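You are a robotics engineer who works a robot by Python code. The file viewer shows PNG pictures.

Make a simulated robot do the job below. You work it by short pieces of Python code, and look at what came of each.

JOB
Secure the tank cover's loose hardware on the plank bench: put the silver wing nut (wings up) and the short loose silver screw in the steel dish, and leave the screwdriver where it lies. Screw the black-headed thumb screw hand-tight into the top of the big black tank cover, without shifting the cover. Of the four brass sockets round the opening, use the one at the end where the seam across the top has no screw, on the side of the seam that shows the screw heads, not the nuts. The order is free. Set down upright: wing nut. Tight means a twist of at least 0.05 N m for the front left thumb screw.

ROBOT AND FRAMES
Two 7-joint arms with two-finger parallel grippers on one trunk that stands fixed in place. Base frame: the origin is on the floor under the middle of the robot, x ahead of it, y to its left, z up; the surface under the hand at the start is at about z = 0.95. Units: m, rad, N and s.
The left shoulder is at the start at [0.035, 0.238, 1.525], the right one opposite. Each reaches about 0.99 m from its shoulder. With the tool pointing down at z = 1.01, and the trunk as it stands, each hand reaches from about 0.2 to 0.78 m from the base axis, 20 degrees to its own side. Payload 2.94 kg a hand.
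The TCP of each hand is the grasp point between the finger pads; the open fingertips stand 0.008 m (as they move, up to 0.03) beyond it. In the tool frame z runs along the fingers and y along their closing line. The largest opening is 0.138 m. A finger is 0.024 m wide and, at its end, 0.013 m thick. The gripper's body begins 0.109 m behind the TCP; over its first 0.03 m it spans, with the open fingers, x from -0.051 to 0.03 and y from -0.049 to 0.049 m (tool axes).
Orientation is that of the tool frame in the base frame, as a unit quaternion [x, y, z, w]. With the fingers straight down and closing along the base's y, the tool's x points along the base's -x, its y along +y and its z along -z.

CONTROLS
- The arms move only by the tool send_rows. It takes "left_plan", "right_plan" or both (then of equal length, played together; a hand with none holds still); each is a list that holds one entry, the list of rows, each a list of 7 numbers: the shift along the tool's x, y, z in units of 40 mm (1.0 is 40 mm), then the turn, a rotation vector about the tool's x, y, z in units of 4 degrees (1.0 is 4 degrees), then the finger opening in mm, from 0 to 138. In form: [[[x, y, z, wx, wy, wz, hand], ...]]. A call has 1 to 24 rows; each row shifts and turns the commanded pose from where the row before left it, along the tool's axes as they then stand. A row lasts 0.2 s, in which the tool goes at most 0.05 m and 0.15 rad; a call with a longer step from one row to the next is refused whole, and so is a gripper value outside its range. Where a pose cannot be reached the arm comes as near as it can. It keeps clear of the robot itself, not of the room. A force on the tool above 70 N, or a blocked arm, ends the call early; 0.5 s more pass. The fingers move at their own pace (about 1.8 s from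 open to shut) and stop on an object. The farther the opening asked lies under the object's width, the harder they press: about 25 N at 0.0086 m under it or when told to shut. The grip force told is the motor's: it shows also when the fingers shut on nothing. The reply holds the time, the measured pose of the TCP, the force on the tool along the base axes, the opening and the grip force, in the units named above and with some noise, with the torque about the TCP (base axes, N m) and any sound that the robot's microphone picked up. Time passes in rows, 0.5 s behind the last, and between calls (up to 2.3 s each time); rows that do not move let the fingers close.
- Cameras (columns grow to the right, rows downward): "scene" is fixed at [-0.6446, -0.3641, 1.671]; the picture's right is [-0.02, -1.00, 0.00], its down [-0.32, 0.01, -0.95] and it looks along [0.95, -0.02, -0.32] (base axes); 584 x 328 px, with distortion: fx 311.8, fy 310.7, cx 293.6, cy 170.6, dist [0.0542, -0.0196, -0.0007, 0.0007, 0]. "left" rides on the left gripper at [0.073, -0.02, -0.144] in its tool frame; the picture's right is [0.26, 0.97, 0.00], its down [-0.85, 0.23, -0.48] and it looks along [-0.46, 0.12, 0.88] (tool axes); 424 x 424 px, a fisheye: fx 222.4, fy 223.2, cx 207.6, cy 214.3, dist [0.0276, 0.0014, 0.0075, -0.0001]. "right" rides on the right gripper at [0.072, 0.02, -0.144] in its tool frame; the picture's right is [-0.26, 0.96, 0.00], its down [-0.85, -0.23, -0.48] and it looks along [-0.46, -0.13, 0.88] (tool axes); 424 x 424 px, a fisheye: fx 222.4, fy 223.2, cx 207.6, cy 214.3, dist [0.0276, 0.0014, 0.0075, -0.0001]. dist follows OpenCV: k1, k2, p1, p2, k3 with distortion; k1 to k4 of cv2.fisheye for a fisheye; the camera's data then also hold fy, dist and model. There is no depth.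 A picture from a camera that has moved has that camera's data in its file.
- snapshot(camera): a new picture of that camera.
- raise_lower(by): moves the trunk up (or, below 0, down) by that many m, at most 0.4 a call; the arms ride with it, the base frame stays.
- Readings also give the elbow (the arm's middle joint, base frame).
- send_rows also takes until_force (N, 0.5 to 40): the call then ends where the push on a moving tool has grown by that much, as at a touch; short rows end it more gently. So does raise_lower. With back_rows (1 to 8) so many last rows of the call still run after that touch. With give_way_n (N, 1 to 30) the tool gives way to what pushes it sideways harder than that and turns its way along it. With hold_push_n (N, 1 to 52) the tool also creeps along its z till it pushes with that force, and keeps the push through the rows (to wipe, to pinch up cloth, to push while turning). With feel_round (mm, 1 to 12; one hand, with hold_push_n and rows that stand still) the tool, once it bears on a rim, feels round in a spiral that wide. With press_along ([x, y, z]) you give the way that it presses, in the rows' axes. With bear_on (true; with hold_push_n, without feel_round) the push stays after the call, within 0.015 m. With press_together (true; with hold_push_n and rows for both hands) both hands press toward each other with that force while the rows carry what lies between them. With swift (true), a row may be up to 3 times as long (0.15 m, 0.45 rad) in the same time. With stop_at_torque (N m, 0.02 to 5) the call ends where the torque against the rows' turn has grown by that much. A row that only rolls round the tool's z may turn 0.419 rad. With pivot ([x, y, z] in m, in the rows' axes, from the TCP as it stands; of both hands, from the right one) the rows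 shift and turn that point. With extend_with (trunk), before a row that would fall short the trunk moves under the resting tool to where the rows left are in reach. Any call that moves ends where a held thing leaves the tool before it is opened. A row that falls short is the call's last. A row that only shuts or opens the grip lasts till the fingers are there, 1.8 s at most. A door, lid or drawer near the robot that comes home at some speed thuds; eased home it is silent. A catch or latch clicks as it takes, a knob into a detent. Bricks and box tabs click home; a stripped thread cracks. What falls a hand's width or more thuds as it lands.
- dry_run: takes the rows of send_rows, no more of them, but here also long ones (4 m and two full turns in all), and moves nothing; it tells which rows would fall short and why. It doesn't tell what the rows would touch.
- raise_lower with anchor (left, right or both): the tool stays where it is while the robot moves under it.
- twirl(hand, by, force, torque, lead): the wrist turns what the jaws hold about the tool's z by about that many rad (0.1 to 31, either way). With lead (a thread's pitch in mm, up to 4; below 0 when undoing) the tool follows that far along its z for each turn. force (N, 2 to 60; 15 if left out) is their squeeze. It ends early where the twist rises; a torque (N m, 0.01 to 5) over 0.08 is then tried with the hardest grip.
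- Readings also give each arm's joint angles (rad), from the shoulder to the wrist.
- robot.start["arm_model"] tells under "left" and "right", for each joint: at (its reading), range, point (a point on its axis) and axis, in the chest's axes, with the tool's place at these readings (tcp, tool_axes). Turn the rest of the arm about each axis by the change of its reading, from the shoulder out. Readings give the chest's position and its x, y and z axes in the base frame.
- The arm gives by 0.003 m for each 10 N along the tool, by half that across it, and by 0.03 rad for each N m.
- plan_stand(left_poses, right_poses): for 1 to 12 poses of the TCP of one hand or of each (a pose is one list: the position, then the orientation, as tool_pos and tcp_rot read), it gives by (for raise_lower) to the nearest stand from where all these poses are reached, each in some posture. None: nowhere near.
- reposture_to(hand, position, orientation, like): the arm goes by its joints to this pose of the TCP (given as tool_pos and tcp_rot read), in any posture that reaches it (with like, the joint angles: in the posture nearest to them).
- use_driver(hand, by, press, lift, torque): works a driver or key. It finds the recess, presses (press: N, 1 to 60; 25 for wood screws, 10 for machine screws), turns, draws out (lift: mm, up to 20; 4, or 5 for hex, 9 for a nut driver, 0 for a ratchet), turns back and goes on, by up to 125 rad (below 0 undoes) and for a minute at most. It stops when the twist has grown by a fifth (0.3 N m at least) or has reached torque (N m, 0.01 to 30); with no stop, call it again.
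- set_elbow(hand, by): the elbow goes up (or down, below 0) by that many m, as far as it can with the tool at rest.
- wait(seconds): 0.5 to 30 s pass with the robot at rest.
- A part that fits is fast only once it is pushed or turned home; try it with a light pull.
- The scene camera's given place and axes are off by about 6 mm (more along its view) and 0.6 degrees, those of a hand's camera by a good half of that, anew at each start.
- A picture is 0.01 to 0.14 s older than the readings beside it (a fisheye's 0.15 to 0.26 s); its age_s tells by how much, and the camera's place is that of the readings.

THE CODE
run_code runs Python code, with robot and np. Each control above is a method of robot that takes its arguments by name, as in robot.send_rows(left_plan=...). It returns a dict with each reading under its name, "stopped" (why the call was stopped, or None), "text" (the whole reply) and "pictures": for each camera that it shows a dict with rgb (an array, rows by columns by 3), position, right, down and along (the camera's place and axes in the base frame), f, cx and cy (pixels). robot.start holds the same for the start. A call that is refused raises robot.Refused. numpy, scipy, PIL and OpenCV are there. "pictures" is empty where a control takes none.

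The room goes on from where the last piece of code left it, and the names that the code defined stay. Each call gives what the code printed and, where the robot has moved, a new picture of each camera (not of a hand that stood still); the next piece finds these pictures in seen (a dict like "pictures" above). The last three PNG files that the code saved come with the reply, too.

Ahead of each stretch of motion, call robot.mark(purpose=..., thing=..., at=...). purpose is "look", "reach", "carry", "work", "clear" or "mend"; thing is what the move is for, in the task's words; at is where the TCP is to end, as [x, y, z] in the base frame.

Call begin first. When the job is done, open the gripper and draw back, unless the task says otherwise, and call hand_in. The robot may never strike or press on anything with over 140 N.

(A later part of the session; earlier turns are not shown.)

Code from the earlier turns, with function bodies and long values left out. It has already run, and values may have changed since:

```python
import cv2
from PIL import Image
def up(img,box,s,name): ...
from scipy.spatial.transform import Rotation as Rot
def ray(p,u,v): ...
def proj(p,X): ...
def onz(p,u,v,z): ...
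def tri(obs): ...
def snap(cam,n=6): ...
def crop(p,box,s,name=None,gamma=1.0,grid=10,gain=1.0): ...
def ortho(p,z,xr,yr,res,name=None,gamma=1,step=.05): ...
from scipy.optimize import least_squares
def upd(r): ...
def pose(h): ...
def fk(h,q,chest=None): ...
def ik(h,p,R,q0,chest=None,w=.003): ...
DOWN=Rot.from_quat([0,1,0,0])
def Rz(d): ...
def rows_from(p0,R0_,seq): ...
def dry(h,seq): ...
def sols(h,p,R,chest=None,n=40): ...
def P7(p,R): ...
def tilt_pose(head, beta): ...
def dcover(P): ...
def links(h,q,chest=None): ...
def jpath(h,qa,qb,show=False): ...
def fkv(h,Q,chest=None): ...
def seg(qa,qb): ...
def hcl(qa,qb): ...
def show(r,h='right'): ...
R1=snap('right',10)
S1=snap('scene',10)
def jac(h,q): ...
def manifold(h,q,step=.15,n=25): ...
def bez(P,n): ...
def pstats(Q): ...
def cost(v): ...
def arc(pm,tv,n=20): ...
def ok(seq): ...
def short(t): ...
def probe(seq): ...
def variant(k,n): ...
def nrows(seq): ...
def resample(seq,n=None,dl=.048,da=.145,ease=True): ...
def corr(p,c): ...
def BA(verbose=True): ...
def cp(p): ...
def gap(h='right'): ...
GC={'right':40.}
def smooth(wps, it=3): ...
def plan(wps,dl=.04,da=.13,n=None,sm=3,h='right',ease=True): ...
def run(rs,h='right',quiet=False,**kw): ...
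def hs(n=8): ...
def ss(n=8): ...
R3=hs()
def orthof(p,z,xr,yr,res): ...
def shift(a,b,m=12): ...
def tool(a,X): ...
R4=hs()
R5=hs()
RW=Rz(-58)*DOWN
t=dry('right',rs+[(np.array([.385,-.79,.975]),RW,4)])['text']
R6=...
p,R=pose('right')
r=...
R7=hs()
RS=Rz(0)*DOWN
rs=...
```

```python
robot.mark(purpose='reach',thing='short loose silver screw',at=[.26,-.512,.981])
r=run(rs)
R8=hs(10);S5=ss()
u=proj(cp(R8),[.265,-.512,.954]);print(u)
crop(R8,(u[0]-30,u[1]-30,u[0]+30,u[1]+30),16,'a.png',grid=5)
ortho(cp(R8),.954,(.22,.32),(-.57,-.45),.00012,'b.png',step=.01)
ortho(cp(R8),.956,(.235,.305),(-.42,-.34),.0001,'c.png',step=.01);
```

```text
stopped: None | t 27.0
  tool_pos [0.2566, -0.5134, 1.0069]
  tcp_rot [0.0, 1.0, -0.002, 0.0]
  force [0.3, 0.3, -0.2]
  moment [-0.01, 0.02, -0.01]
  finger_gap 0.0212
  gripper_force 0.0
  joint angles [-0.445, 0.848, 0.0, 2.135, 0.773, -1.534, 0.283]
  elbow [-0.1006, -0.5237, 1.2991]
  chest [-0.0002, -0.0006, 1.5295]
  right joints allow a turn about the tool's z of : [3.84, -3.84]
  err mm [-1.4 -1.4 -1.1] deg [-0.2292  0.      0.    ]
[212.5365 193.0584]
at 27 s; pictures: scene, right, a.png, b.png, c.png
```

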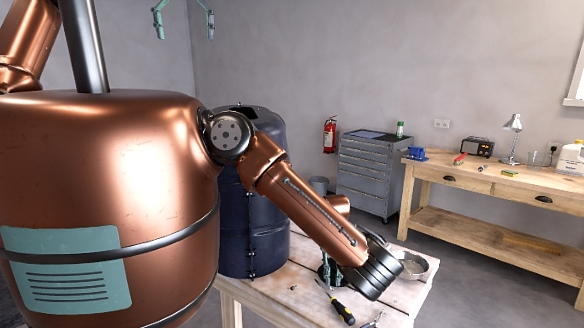

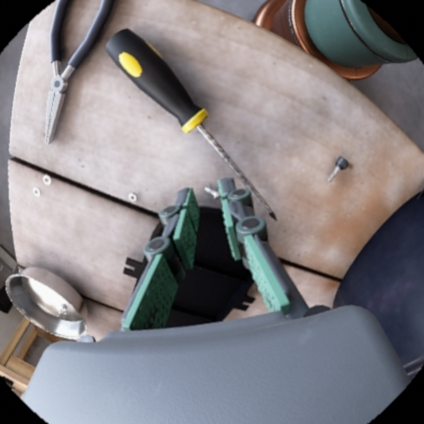

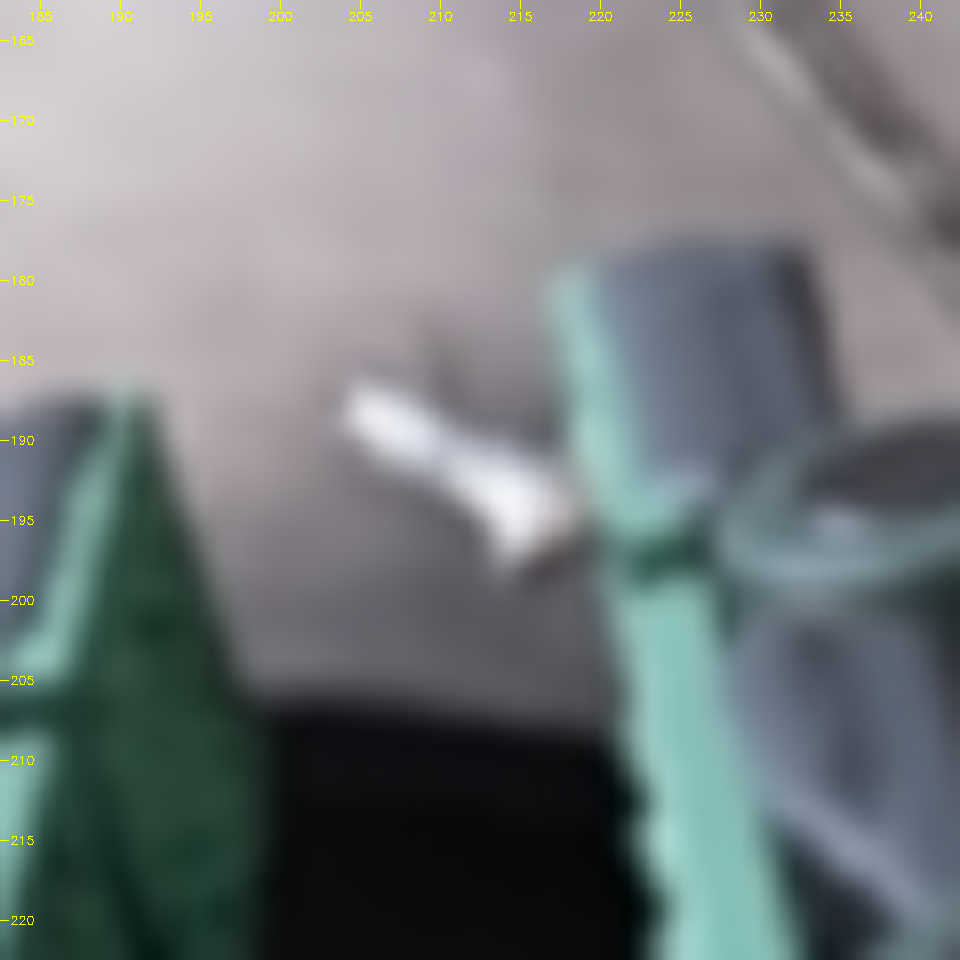

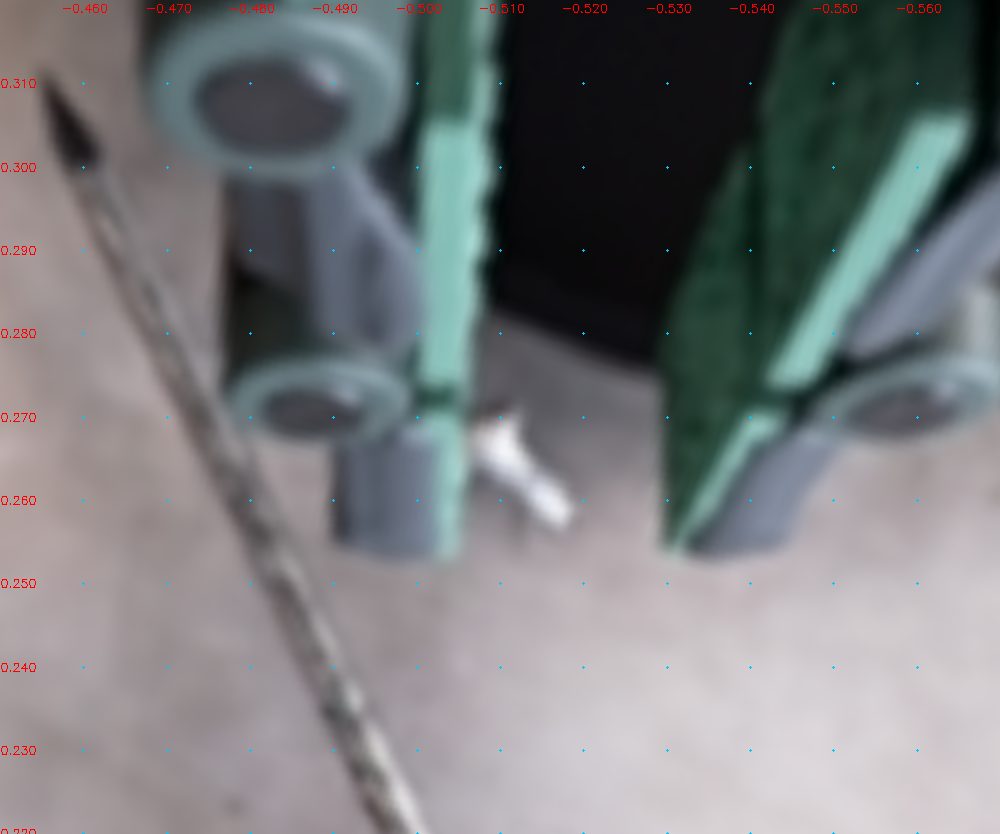

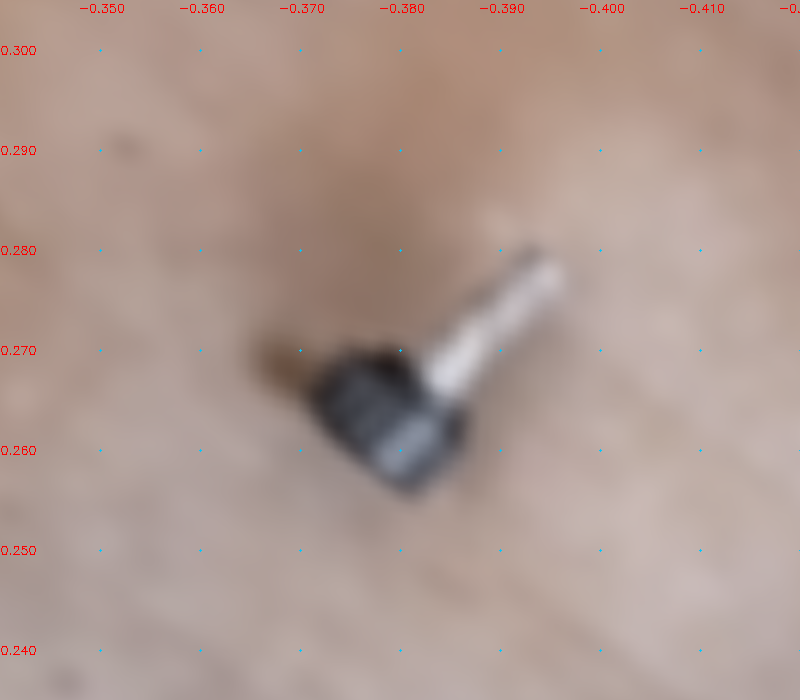

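```python
for i in range(4):
    a=robot.snapshot(camera='right')['pictures']['right'];print(a['position'],a['along'])
for n,a in dict(R3=R3,R4=R4,R5=R5,R6=R6,R7=R7,R8=R8).items():
    M=np.c_[a['right'],a['down'],a['along']]
    print(n,a['pose'][0],tool(a,a['position']),np.degrees((a['pose'][1].inv()*Rot.from_matrix(M)).as_rotvec()))
g=lambda a,b:a['avg'][b[1]:b[3],b[0]:b[2]].mean(2)
for b in [(20,20,90,100),(295,150,360,230),(90,100,180,190)]: print(shift(g(R6,b),g(R7,b),6))
X=onz(R6,325,185,.96);print(proj(R7,X)-[325,185])
for b in [(340,90,420,170),(110,100,240,170)]: print(shift(g(R4,b),g(R5,b),6))
```

```text
[ 0.1839 -0.4924  1.1509] [ 0.4582 -0.1285 -0.8795]
[ 0.1839 -0.4924  1.1509] [ 0.4582 -0.1285 -0.8795]
[ 0.1839 -0.4924  1.1509] [ 0.4582 -0.1285 -0.8795]
[ 0.1839 -0.4924  1.1509] [ 0.4582 -0.1285 -0.8795]
R3 [ 0.2042 -0.3492  1.0032] [ 0.0733  0.021  -0.1447] [-19.9815 -26.0247 102.6347]
R4 [ 0.2066 -0.3468  0.9798] [ 0.0723  0.0195 -0.144 ] [-19.7916 -26.0548 102.7594]
R5 [ 0.2065 -0.3466  0.9801] [ 0.071   0.0189 -0.1457] [-19.8182 -25.9911 102.6165]
R6 [ 0.3846 -0.7925  0.9937] [ 0.0726  0.0202 -0.1456] [-20.0984 -25.9686 102.843 ]
R7 [ 0.3858 -0.7909  0.9943] [ 0.0737  0.0206 -0.145 ] [-19.9125 -26.1512 102.6624]
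R8 [ 0.2566 -0.5134  1.0069] [ 0.0727  0.0204 -0.1441] [-19.7865 -25.9981 102.6378]
(array([-0.4444,  0.5556]), np.float32(1.0038835))
(array([-0.3333,  0.5556]), np.float32(1.0005085))
(array([-0.5556,  1.3333]), np.float32(0.975525))
[-1.5252  2.5479]
(array([0.4444, 0.5556]), np.float32(0.99998224))
(array([ 0.4444, -0.4444]), np.float32(1.0002677))
at 27 s; pictures: none, as the robot has not moved
```

```python
HSN=[R3,R4,R5,R6,R7,R8]
MP=np.array([.0723,.0201,-.1443]);MR=Rot.concatenate([a['pose'][1].inv()*Rot.from_matrix(np.c_[a['right'],a['down'],a['along']]) for a in HSN]).mean()
def pose_from_cam(a):
    R=Rot.from_matrix(np.c_[a['right'],a['down'],a['along']])*MR.inv();return np.array(a['position'])-R.apply(MP),R
def blend(a,b,w): return a[0]*(1-w)+b[0]*w,Rot.from_rotvec(w*(b[1]*a[1].inv()).as_rotvec())*a[1]
def setcam(a,ps):
    a['pose']=ps;a['position']=ps[0]+ps[1].apply(MP);a['right'],a['down'],a['along']=(ps[1]*MR).as_matrix().T
for a in HSN: setcam(a,blend(a['pose'],pose_from_cam(a),.5))
EST={'p':R8['pose']}
def est(): return EST['p'][0].copy(),EST['p'][1]
def plan(wps,dl=.04,da=.13,n=None,sm=3,ease=True):
    p,R=est();return resample(smooth([(p,R,GC['right'])]+[(np.array(a,float),b,c) for a,b,c in wps],sm),n,dl,da,ease)
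def run(rs,quiet=False,**kw):
    p,R=est();rows=rows_from(p,R,rs);k=int(np.ceil(len(rows)/24));m=int(np.ceil(len(rows)/k))
    for i in range(0,len(rows),m):
        r=robot.send_rows(right_plan=[rows[i:i+m]],**kw);upd(r)
        if r['stopped']: break
    GC['right']=rs[-1][2]
    if not quiet: show(r)
    pm,Rm=pose('right');print('  err mm',(pm-rs[-1][0])*1000,'deg',np.degrees((Rm*rs[-1][1].inv()).as_rotvec()))
    far=r['stopped'] or np.linalg.norm(pm-rs[-1][0])>.004 or 'hold_push_n' in kw
    EST['p']=(pm,Rm) if far else blend((np.array(rs[-1][0]),rs[-1][1]),(pm,Rm),.35);EST['w']=.5 if far else .25
    return r
def hs(n=10):
    a=snap('right',n);a['cam']='right';a['gap']=gap()
    EST['p']=blend(EST['p'],pose_from_cam(a),EST.get('w',0));EST['w']=0;setcam(a,EST['p']);return a
c=(onz(cp(R8),204.6,187.5,.952)+onz(cp(R8),218.3,196.3,.9545))/2;print(c,onz(cp(R8),204.6,187.5,.952),onz(cp(R8),218.3,196.3,.9545))
RS=Rz(-38)*DOWN;gs=c+RS.apply([.005,0,0]);print(gs)
rs=plan([([gs[0],gs[1],.999],RS,21)],dl=.01,da=.13)
t=dry('right',rs+[(np.r_[gs[:2],.98],RS,21)])['text'];print(t)
if t.startswith('every'):
    robot.mark(purpose='reach',thing='short loose silver screw',at=[float(gs[0]),float(gs[1]),.9805])
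    r=run(rs);R9=hs()
def footprint(a,img,z,xr,yr,res,gp,ps=None):
    p,R=ps or a['pose']
    for sg in (1,-1):
        P=np.array([p+R.apply([x,sg*y,.03]) for x,y in [(.012,gp/2),(-.012,gp/2),(-.012,gp/2+.013),(.012,gp/2+.013)]])
        cv2.polylines(img,[np.c_[(yr[1]-P[:,1])/res,(xr[1]-P[:,0])/res].astype(np.int32)],True,(255,0,255),1)
    return img
ar=(.953,(.22,.32),(-.57,-.45),.00012)
Image.fromarray(footprint(R9,ortho(cp(R9),*ar,step=.01),*ar,.021)).save('a.png')
Image.fromarray(footprint(R9,ortho(cp(R8),*ar,step=.01),*ar,.021)).save('b.png')
Image.fromarray(footprint(R9,ortho(cp(R3),*ar,step=.01),*ar,.021)).save('c.png')
```

```text
[ 0.2643 -0.5129  0.9532] [ 0.2587 -0.5182  0.952 ] [ 0.2699 -0.5076  0.9545]
[ 0.2604 -0.5098  0.9532]
every row is in reach
stopped: None | t 28.8
  tool_pos [0.2588, -0.5089, 0.9997]
  tcp_rot [0.322, 0.947, 0.002, 0.0]
  force [-0.3, -0.3, -0.4]
  moment [0.0, 0.0, 0.02]
  finger_gap 0.0212
  gripper_force 0.0
  joint angles [-0.4, 0.665, 0.082, 2.103, 0.672, -1.658, 0.806]
  elbow [-0.0944, -0.4768, 1.2522]
  chest [-0.0002, -0.0004, 1.5295]
  right joints allow a turn about the tool's z of : [3.142, -4.538]
  err mm [-1.5668  0.9043  0.7   ] deg [ 0.2166 -0.0746  0.4418]
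at 29 s; pictures: scene, right, a.png, b.png, c.png
```

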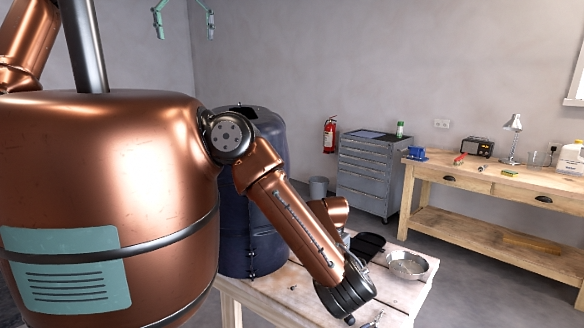

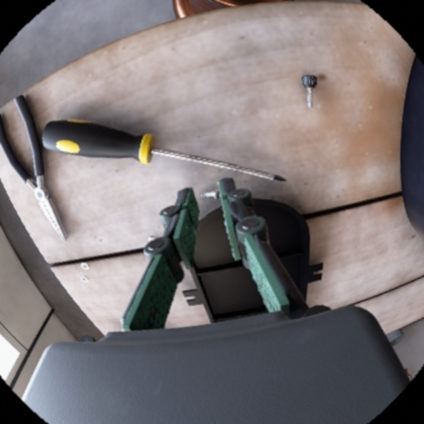

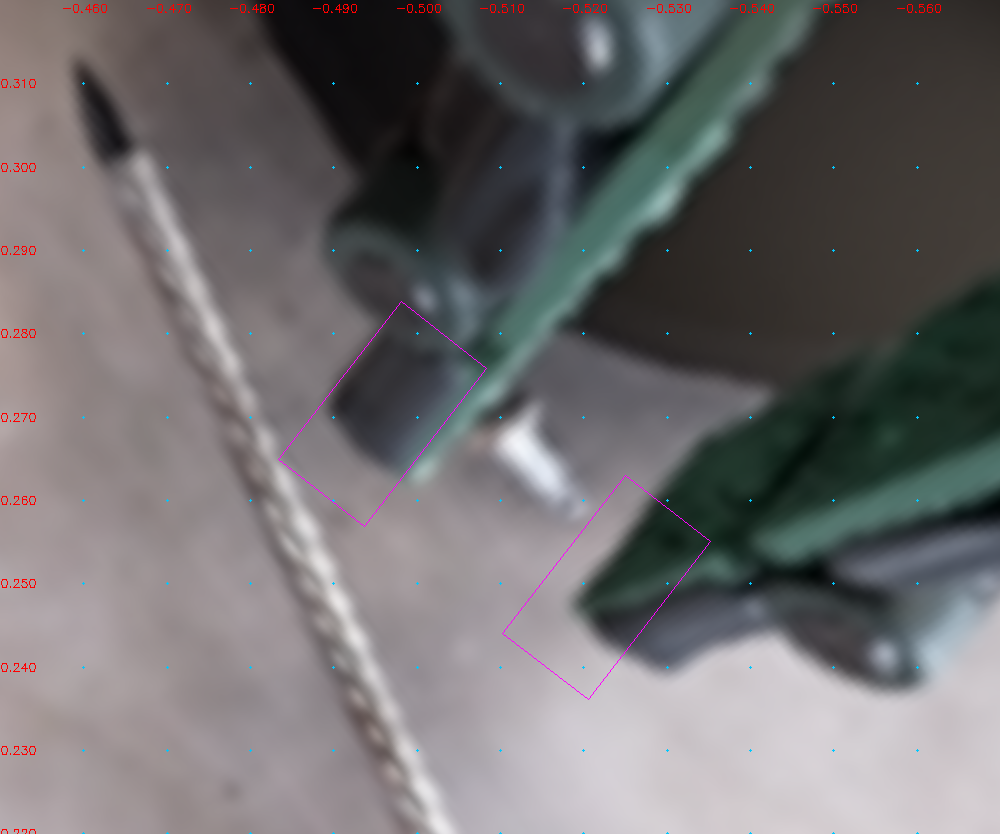

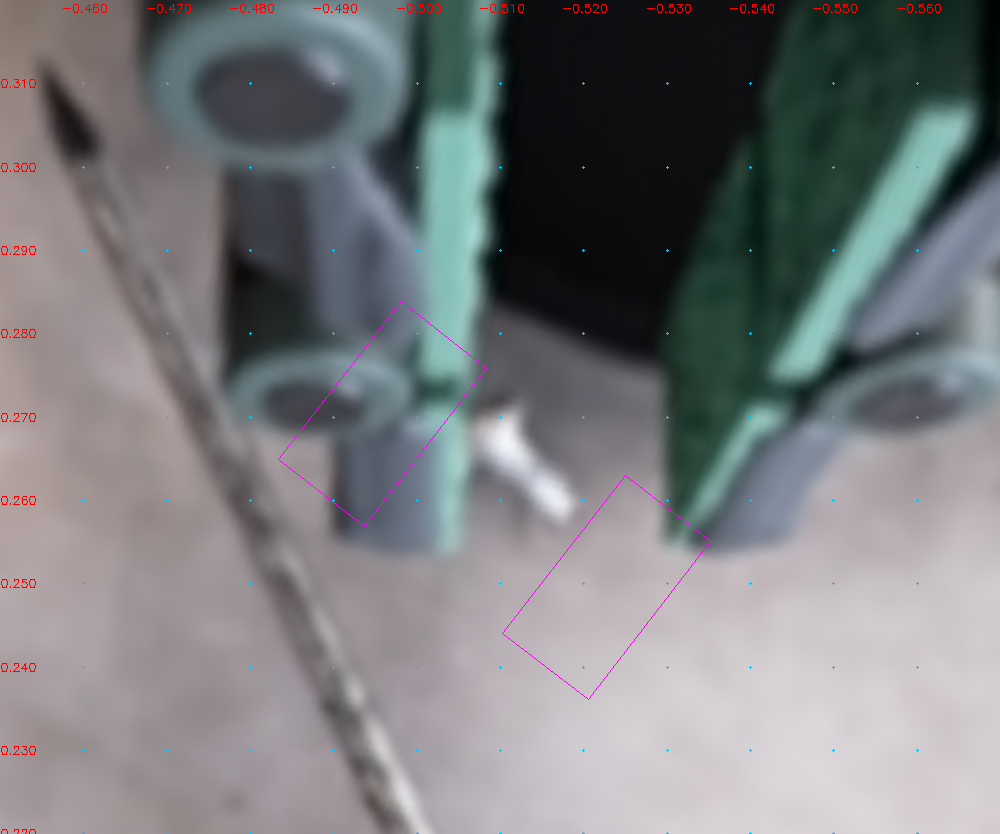

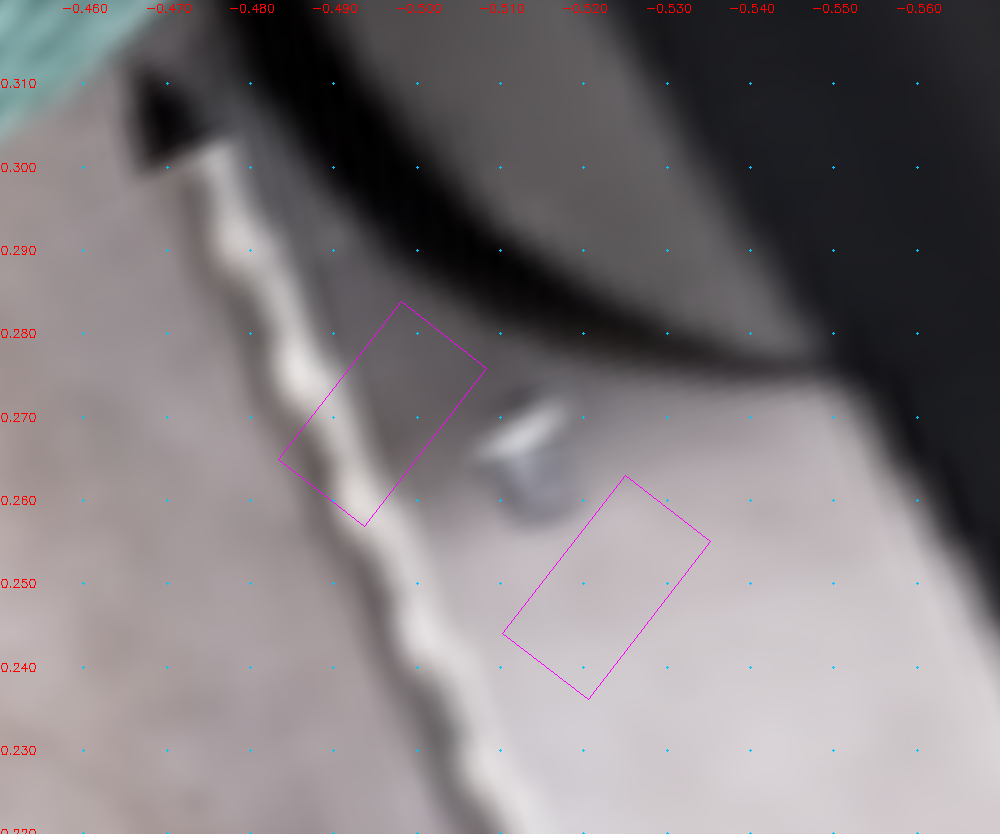

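```python
p,R=est();tgt=(p+R.apply([-.001,-.0005,0]))[:2]
zs=[.995,.990,.986,.983,.9818,.9808,.9798,.9788,.9778,.9768]
rs=[(np.r_[tgt,z],RS,21) for z in zs]
robot.mark(purpose='reach',thing='short loose silver screw',at=[float(tgt[0]),float(tgt[1]),.980])
r=run(rs,until_force=2.5)
R10=hs();crop(R10,(170,160,250,240),12,'a.png',grid=5)
ortho(cp(R9),.9565,(.235,.305),(-.42,-.34),.0001,'b.png',step=.01);
```

```text
stopped: stopped in row 10 (right hand): the force on the tool changed by as much as was asked; the commanded pose now lies on the row's line, as far along as the tool got | t 31.5
  tool_pos [0.2618, -0.5108, 0.9781]
  tcp_rot [0.325, 0.946, -0.001, -0.001]
  force [-0.9, 0.0, 1.7]
  moment [0.05, 0.01, -0.04]
  finger_gap 0.0212
  gripper_force 0.1
  joint angles [-0.393, 0.651, 0.054, 2.053, 0.641, -1.613, 0.796]
  elbow [-0.0939, -0.4735, 1.2501]
  chest [-0.0003, -0.0002, 1.5295]
  right joints allow a turn about the tool's z of : [3.142, -4.538]
  stopped in row 10 (right hand) : the force on the tool changed by as much as was asked; the commanded pose now lies on the row's line, as far along as the tool got
  err mm [ 1.4262 -0.3832  1.3   ] deg [-0.071   0.1456  0.0795]
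at 32 s; pictures: scene, right, a.png, b.png
```

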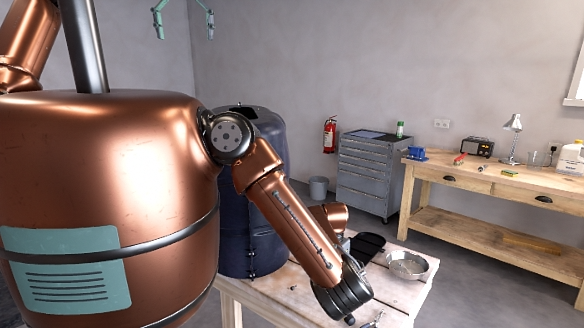

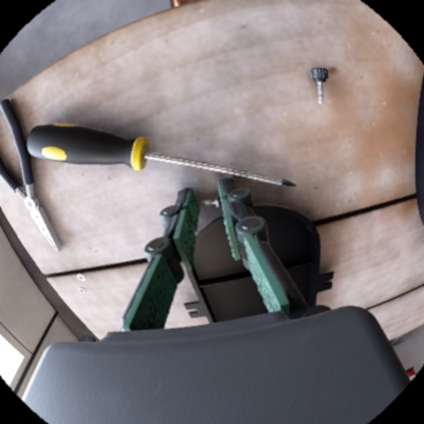

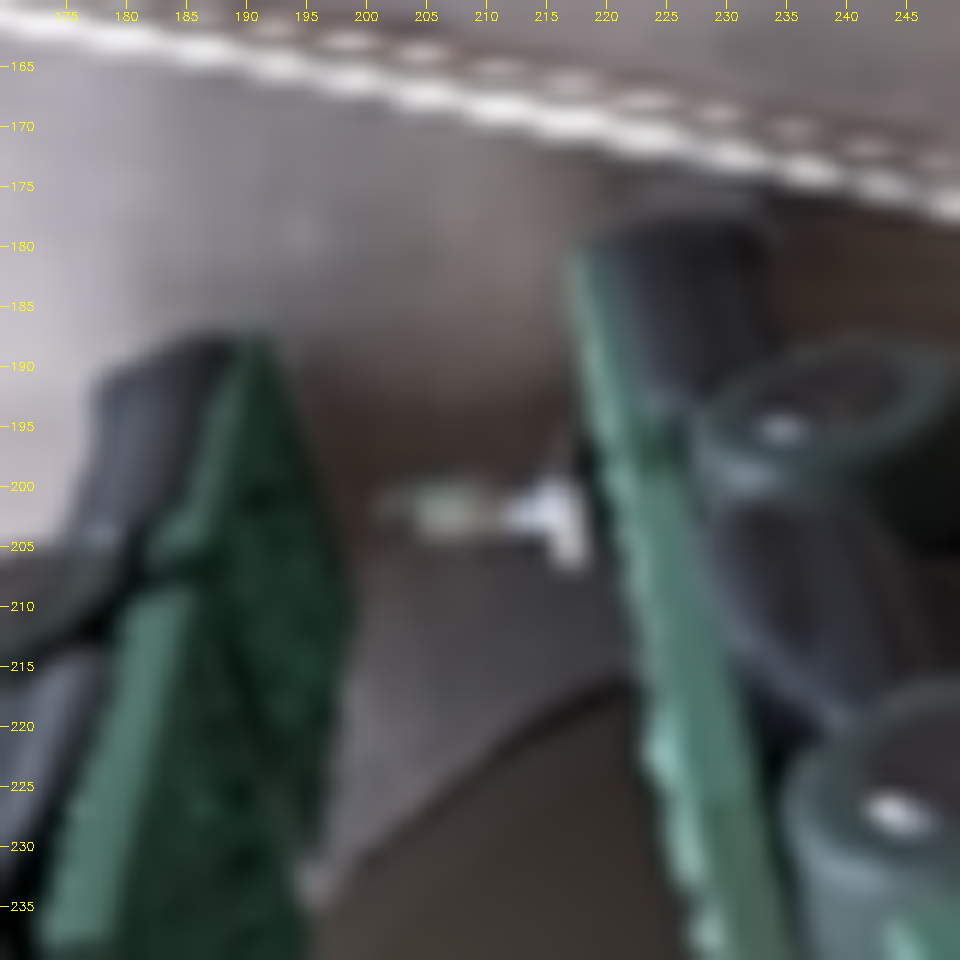

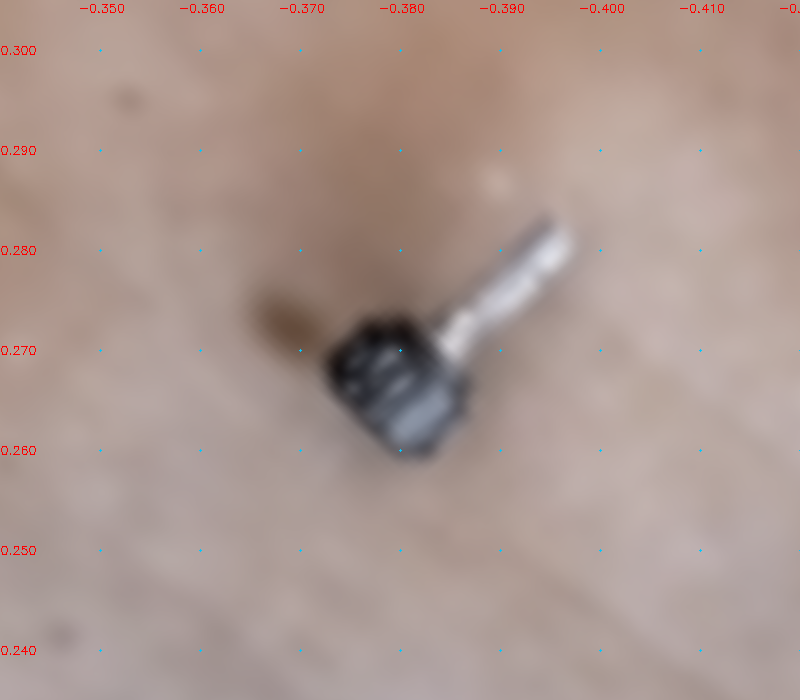

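```python
p,R=est();print(p)
robot.mark(purpose='reach',thing='short loose silver screw',at=[float(p[0]),float(p[1]),float(p[2]+.0008)])
r=run([(p+[0,0,.0009],R,21),(p+[0,0,.0009],R,8),(p+[0,0,.0009],R,8)])
R11=hs();crop(R11,(170,160,250,240),12,'a.png',grid=5,gamma=.7)
crop(R11,(295,60,345,110),18,'b.png',grid=5,gamma=.7);
```

```text
[ 0.2607 -0.511   0.9782]
stopped: None | t 32.6
  tool_pos [0.2615, -0.5106, 0.9802]
  tcp_rot [0.325, 0.946, -0.001, -0.001]
  force [0.2, -0.7, 0.5]
  moment [-0.01, -0.02, -0.01]
  finger_gap 0.0169
  gripper_force 18.7
  joint angles [-0.393, 0.651, 0.054, 2.053, 0.642, -1.614, 0.796]
  elbow [-0.0905, -0.4697, 1.2463]
  chest [-0.0002, -0.0005, 1.5295]
  right joints allow a turn about the tool's z of : [3.142, -4.538]
  err mm [0.7652 0.3674 1.1202] deg [0.0353 0.0149 0.0572]
at 33 s; pictures: scene, right, a.png, b.png
```

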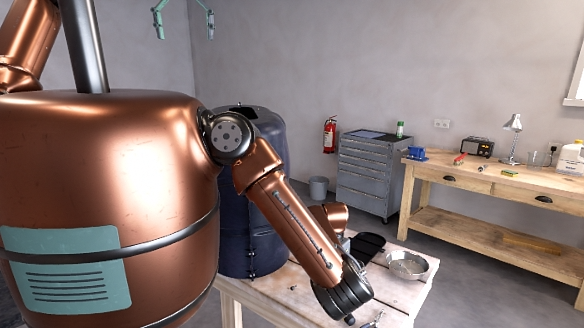

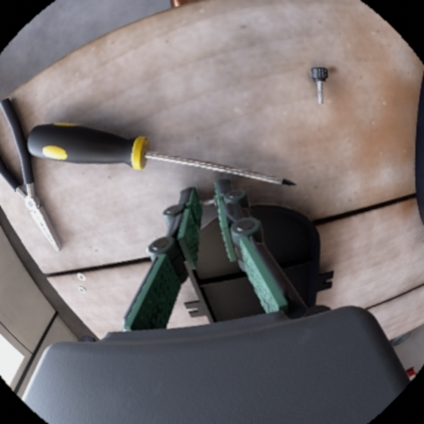

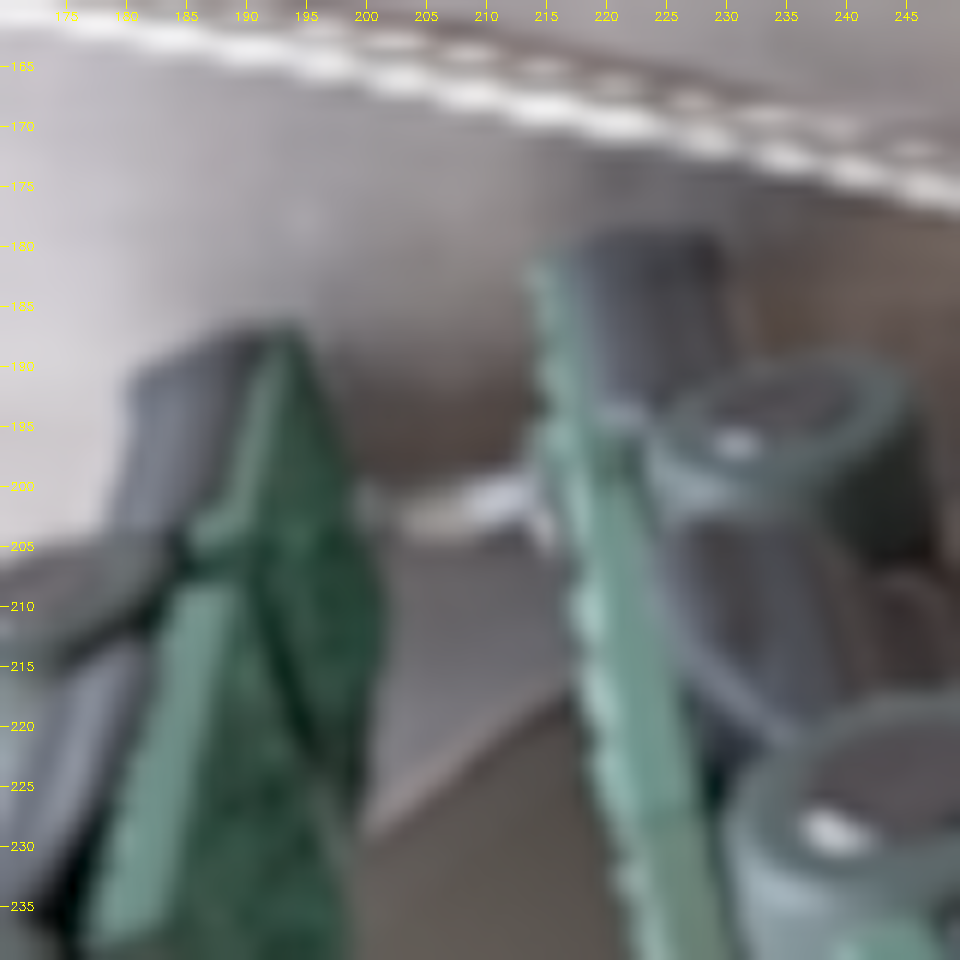

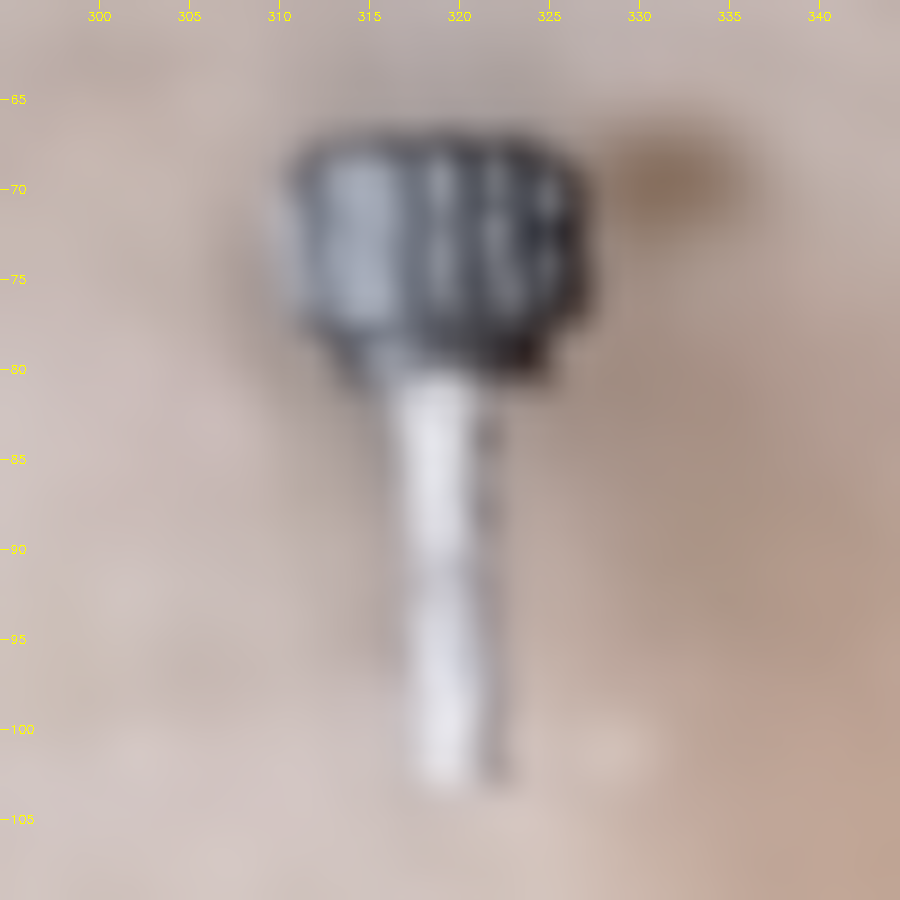

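```python
pts=np.array([onz(cp(R6),u,v,.964) for u,v in [(180,130.5),(145,139),(124,163),(116.5,190),(120,215),(240,155),(253,180),(256,200),(212,255.5),(145,247)]])
s=least_squares(lambda x:np.linalg.norm(pts[:,:2]-x[:2],axis=1)-x[2],[.365,-.8,.06]);print(s.x,s.fun)
DC=s.x[:2];wn=np.array([.385,-.7915]);d=(DC-wn)/np.linalg.norm(DC-wn);sp=DC+.02*d;print(sp,d)
RD=Rz(15)*DOWN
p,R=est()
rs=plan([([p[0],p[1],1.03],R,8),([.275,-.56,1.045],Rz(-30)*DOWN,8),([sp[0]-.015,sp[1]+.055,1.052],Rz(10)*DOWN,8),([sp[0],sp[1],1.045],RD,8),([sp[0],sp[1],1.003],RD,8)],dl=.03)
print(np.array([a[0] for a in rs]))
t=dry('right',rs+[(np.r_[sp,.99],RD,8)])['text'];print(t)
if t.startswith('every'):
    robot.mark(purpose='carry',thing='short loose silver screw',at=[float(sp[0]),float(sp[1]),.994])
    r=run(rs);R12=hs();crop(R12,(130,110,310,290),5,'a.png',grid=10)
    ar=(.965,(.29,.44),(-.885,-.725),.00016)
    Image.fromarray(footprint(R12,ortho(cp(R12),*ar,step=.02),*ar,.024)).save('b.png')
```

```text
[ 0.3666 -0.8068  0.0627] [-0.0004  0.0011 -0.0005 -0.0008 -0.      0.0004 -0.0003  0.0001 -0.0005  0.0009]
[ 0.3513 -0.8196] [-0.7683 -0.6401]
[[ 0.261  -0.5108  0.9941]
 [ 0.2622 -0.5148  1.0221]
 [ 0.2684 -0.5368  1.0379]
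 [ 0.2763 -0.5639  1.0425]
 [ 0.2844 -0.5913  1.045 ]
 [ 0.2926 -0.6187  1.0466]
 [ 0.3008 -0.6461  1.0479]
 [ 0.309  -0.6736  1.0489]
 [ 0.3172 -0.701   1.0497]
 [ 0.3253 -0.7285  1.0501]
 [ 0.3334 -0.756   1.0502]
 [ 0.3414 -0.7835  1.0493]
 [ 0.3487 -0.8101  1.0427]
 [ 0.3513 -0.8196  1.0173]
 [ 0.3513 -0.8196  1.003 ]]
every row is in reach
stopped: None | t 36.3
  tool_pos [0.3499, -0.8193, 1.0027]
  tcp_rot [-0.13, 0.992, 0.001, 0.0]
  force [-0.5, -0.3, -0.3]
  moment [0.01, 0.02, 0.01]
  finger_gap 0.0169
  gripper_force 18.8
  joint angles [0.201, 1.051, -0.073, 0.853, 1.094, -1.347, -0.794]
  elbow [0.1087, -0.5672, 1.3524]
  chest [-0.0002, -0.0006, 1.5295]
  right joints allow a turn about the tool's z of : [4.189, -2.269]
  err mm [-1.352  0.314 -0.3  ] deg [ 0.1136  0.0149 -0.0681]
at 36 s; pictures: scene, right, a.png, b.png
```

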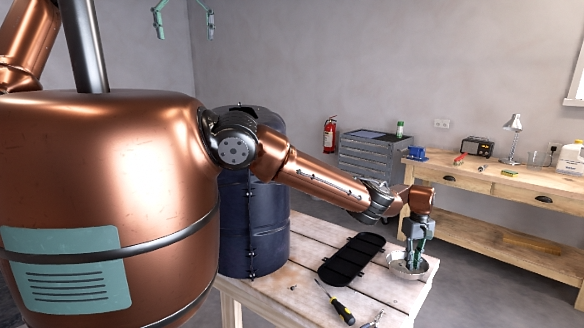

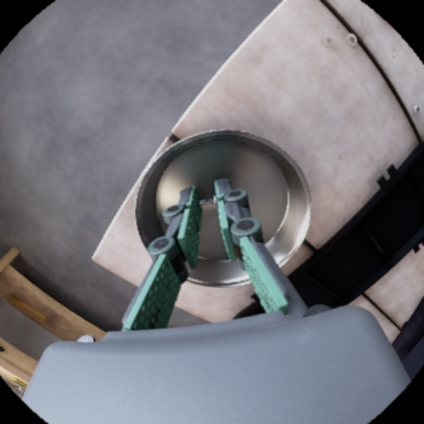

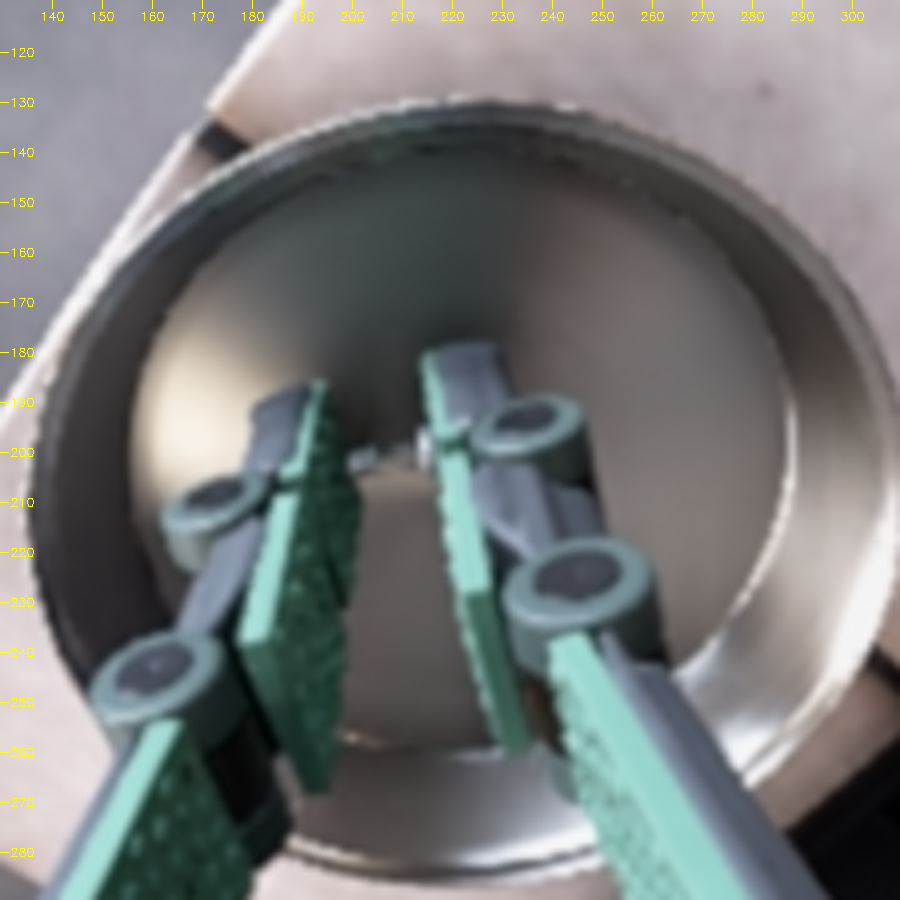

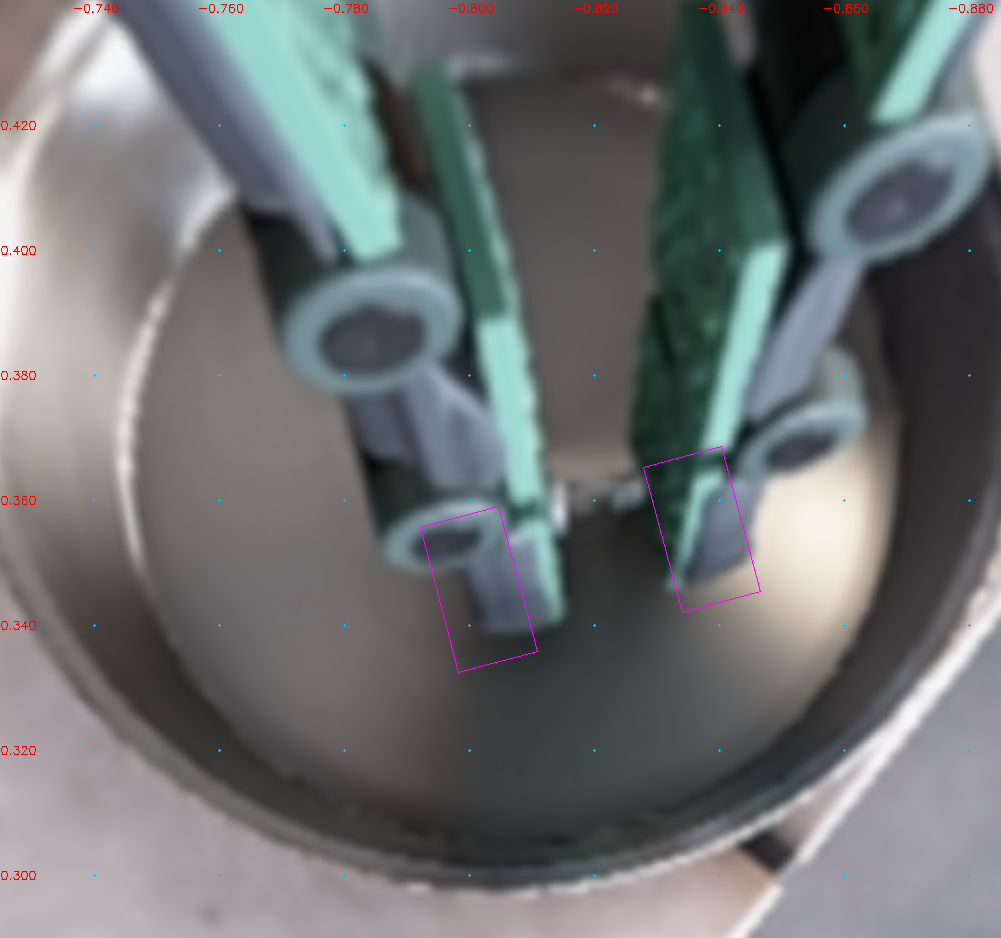

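```python
p,R=est()
rs=[(np.r_[p[:2],z],R,8) for z in [1.0,.9975,.996,.995,.994,.993,.992,.991,.990]]
robot.mark(purpose='carry',thing='short loose silver screw',at=[float(p[0]),float(p[1]),.9935])
r=run(rs,until_force=2.0)
p,R=est()
if r['stopped'] and p[2]<.9965:
    robot.mark(purpose='clear',thing='short loose silver screw',at=[float(p[0]),float(p[1]),1.03])
    r=run([(p+[0,0,.0004],R,24)])
R13=hs();crop(R13,(170,160,250,240),12,'a.png',grid=5,gamma=.8)
ims=[]
for a in (R8,R9,R10):
    u=proj(cp(a),[.27,-.384,.955]);ims.append(crop(a,(u[0]-22,u[1]-25,u[0]+22,u[1]+25),12,grid=5,gamma=.8))
Image.fromarray(np.hstack(ims)).save('b.png')
```

```text
stopped: stopped in row 9 (right hand): the force on the tool changed by as much as was asked; the commanded pose now lies on the row's line, as far along as the tool got | t 38.6
  tool_pos [0.3513, -0.8198, 0.9936]
  tcp_rot [-0.13, 0.992, 0.001, 0.0]
  force [0.6, -0.5, -0.6]
  moment [-0.02, 0.0, 0.01]
  finger_gap 0.0169
  gripper_force 18.6
  joint angles [0.227, 1.035, -0.091, 0.805, 1.089, -1.328, -0.817]
  elbow [0.1221, -0.5659, 1.3466]
  chest [0.0, -0.0007, 1.5295]
  right joints allow a turn about the tool's z of : [4.189, -2.269]
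  stopped in row 9 (right hand) : the force on the tool changed by as much as was asked; the commanded pose now lies on the row's line, as far along as the tool got
  err mm [ 0.82   -0.3026  3.6   ] deg [ 0.055   0.0155 -0.0379]
stopped: None | t 39.3
  tool_pos [0.3515, -0.8198, 0.9939]
  tcp_rot [-0.13, 0.992, 0.001, 0.0]
  force [-0.6, -0.2, 0.4]
  moment [-0.01, -0.01, 0.01]
  finger_gap 0.024
  gripper_force 0.1
  joint angles [0.229, 1.035, -0.091, 0.801, 1.089, -1.328, -0.819]
  elbow [0.1191, -0.5618, 1.35]
  chest [-0.0002, -0.0006, 1.5295]
  right joints allow a turn about the tool's z of : [4.189, -2.269]
  err mm [ 0.2  0.  -0.1] deg [0. 0. 0.]
at 39 s; pictures: scene, right, a.png, b.png
```

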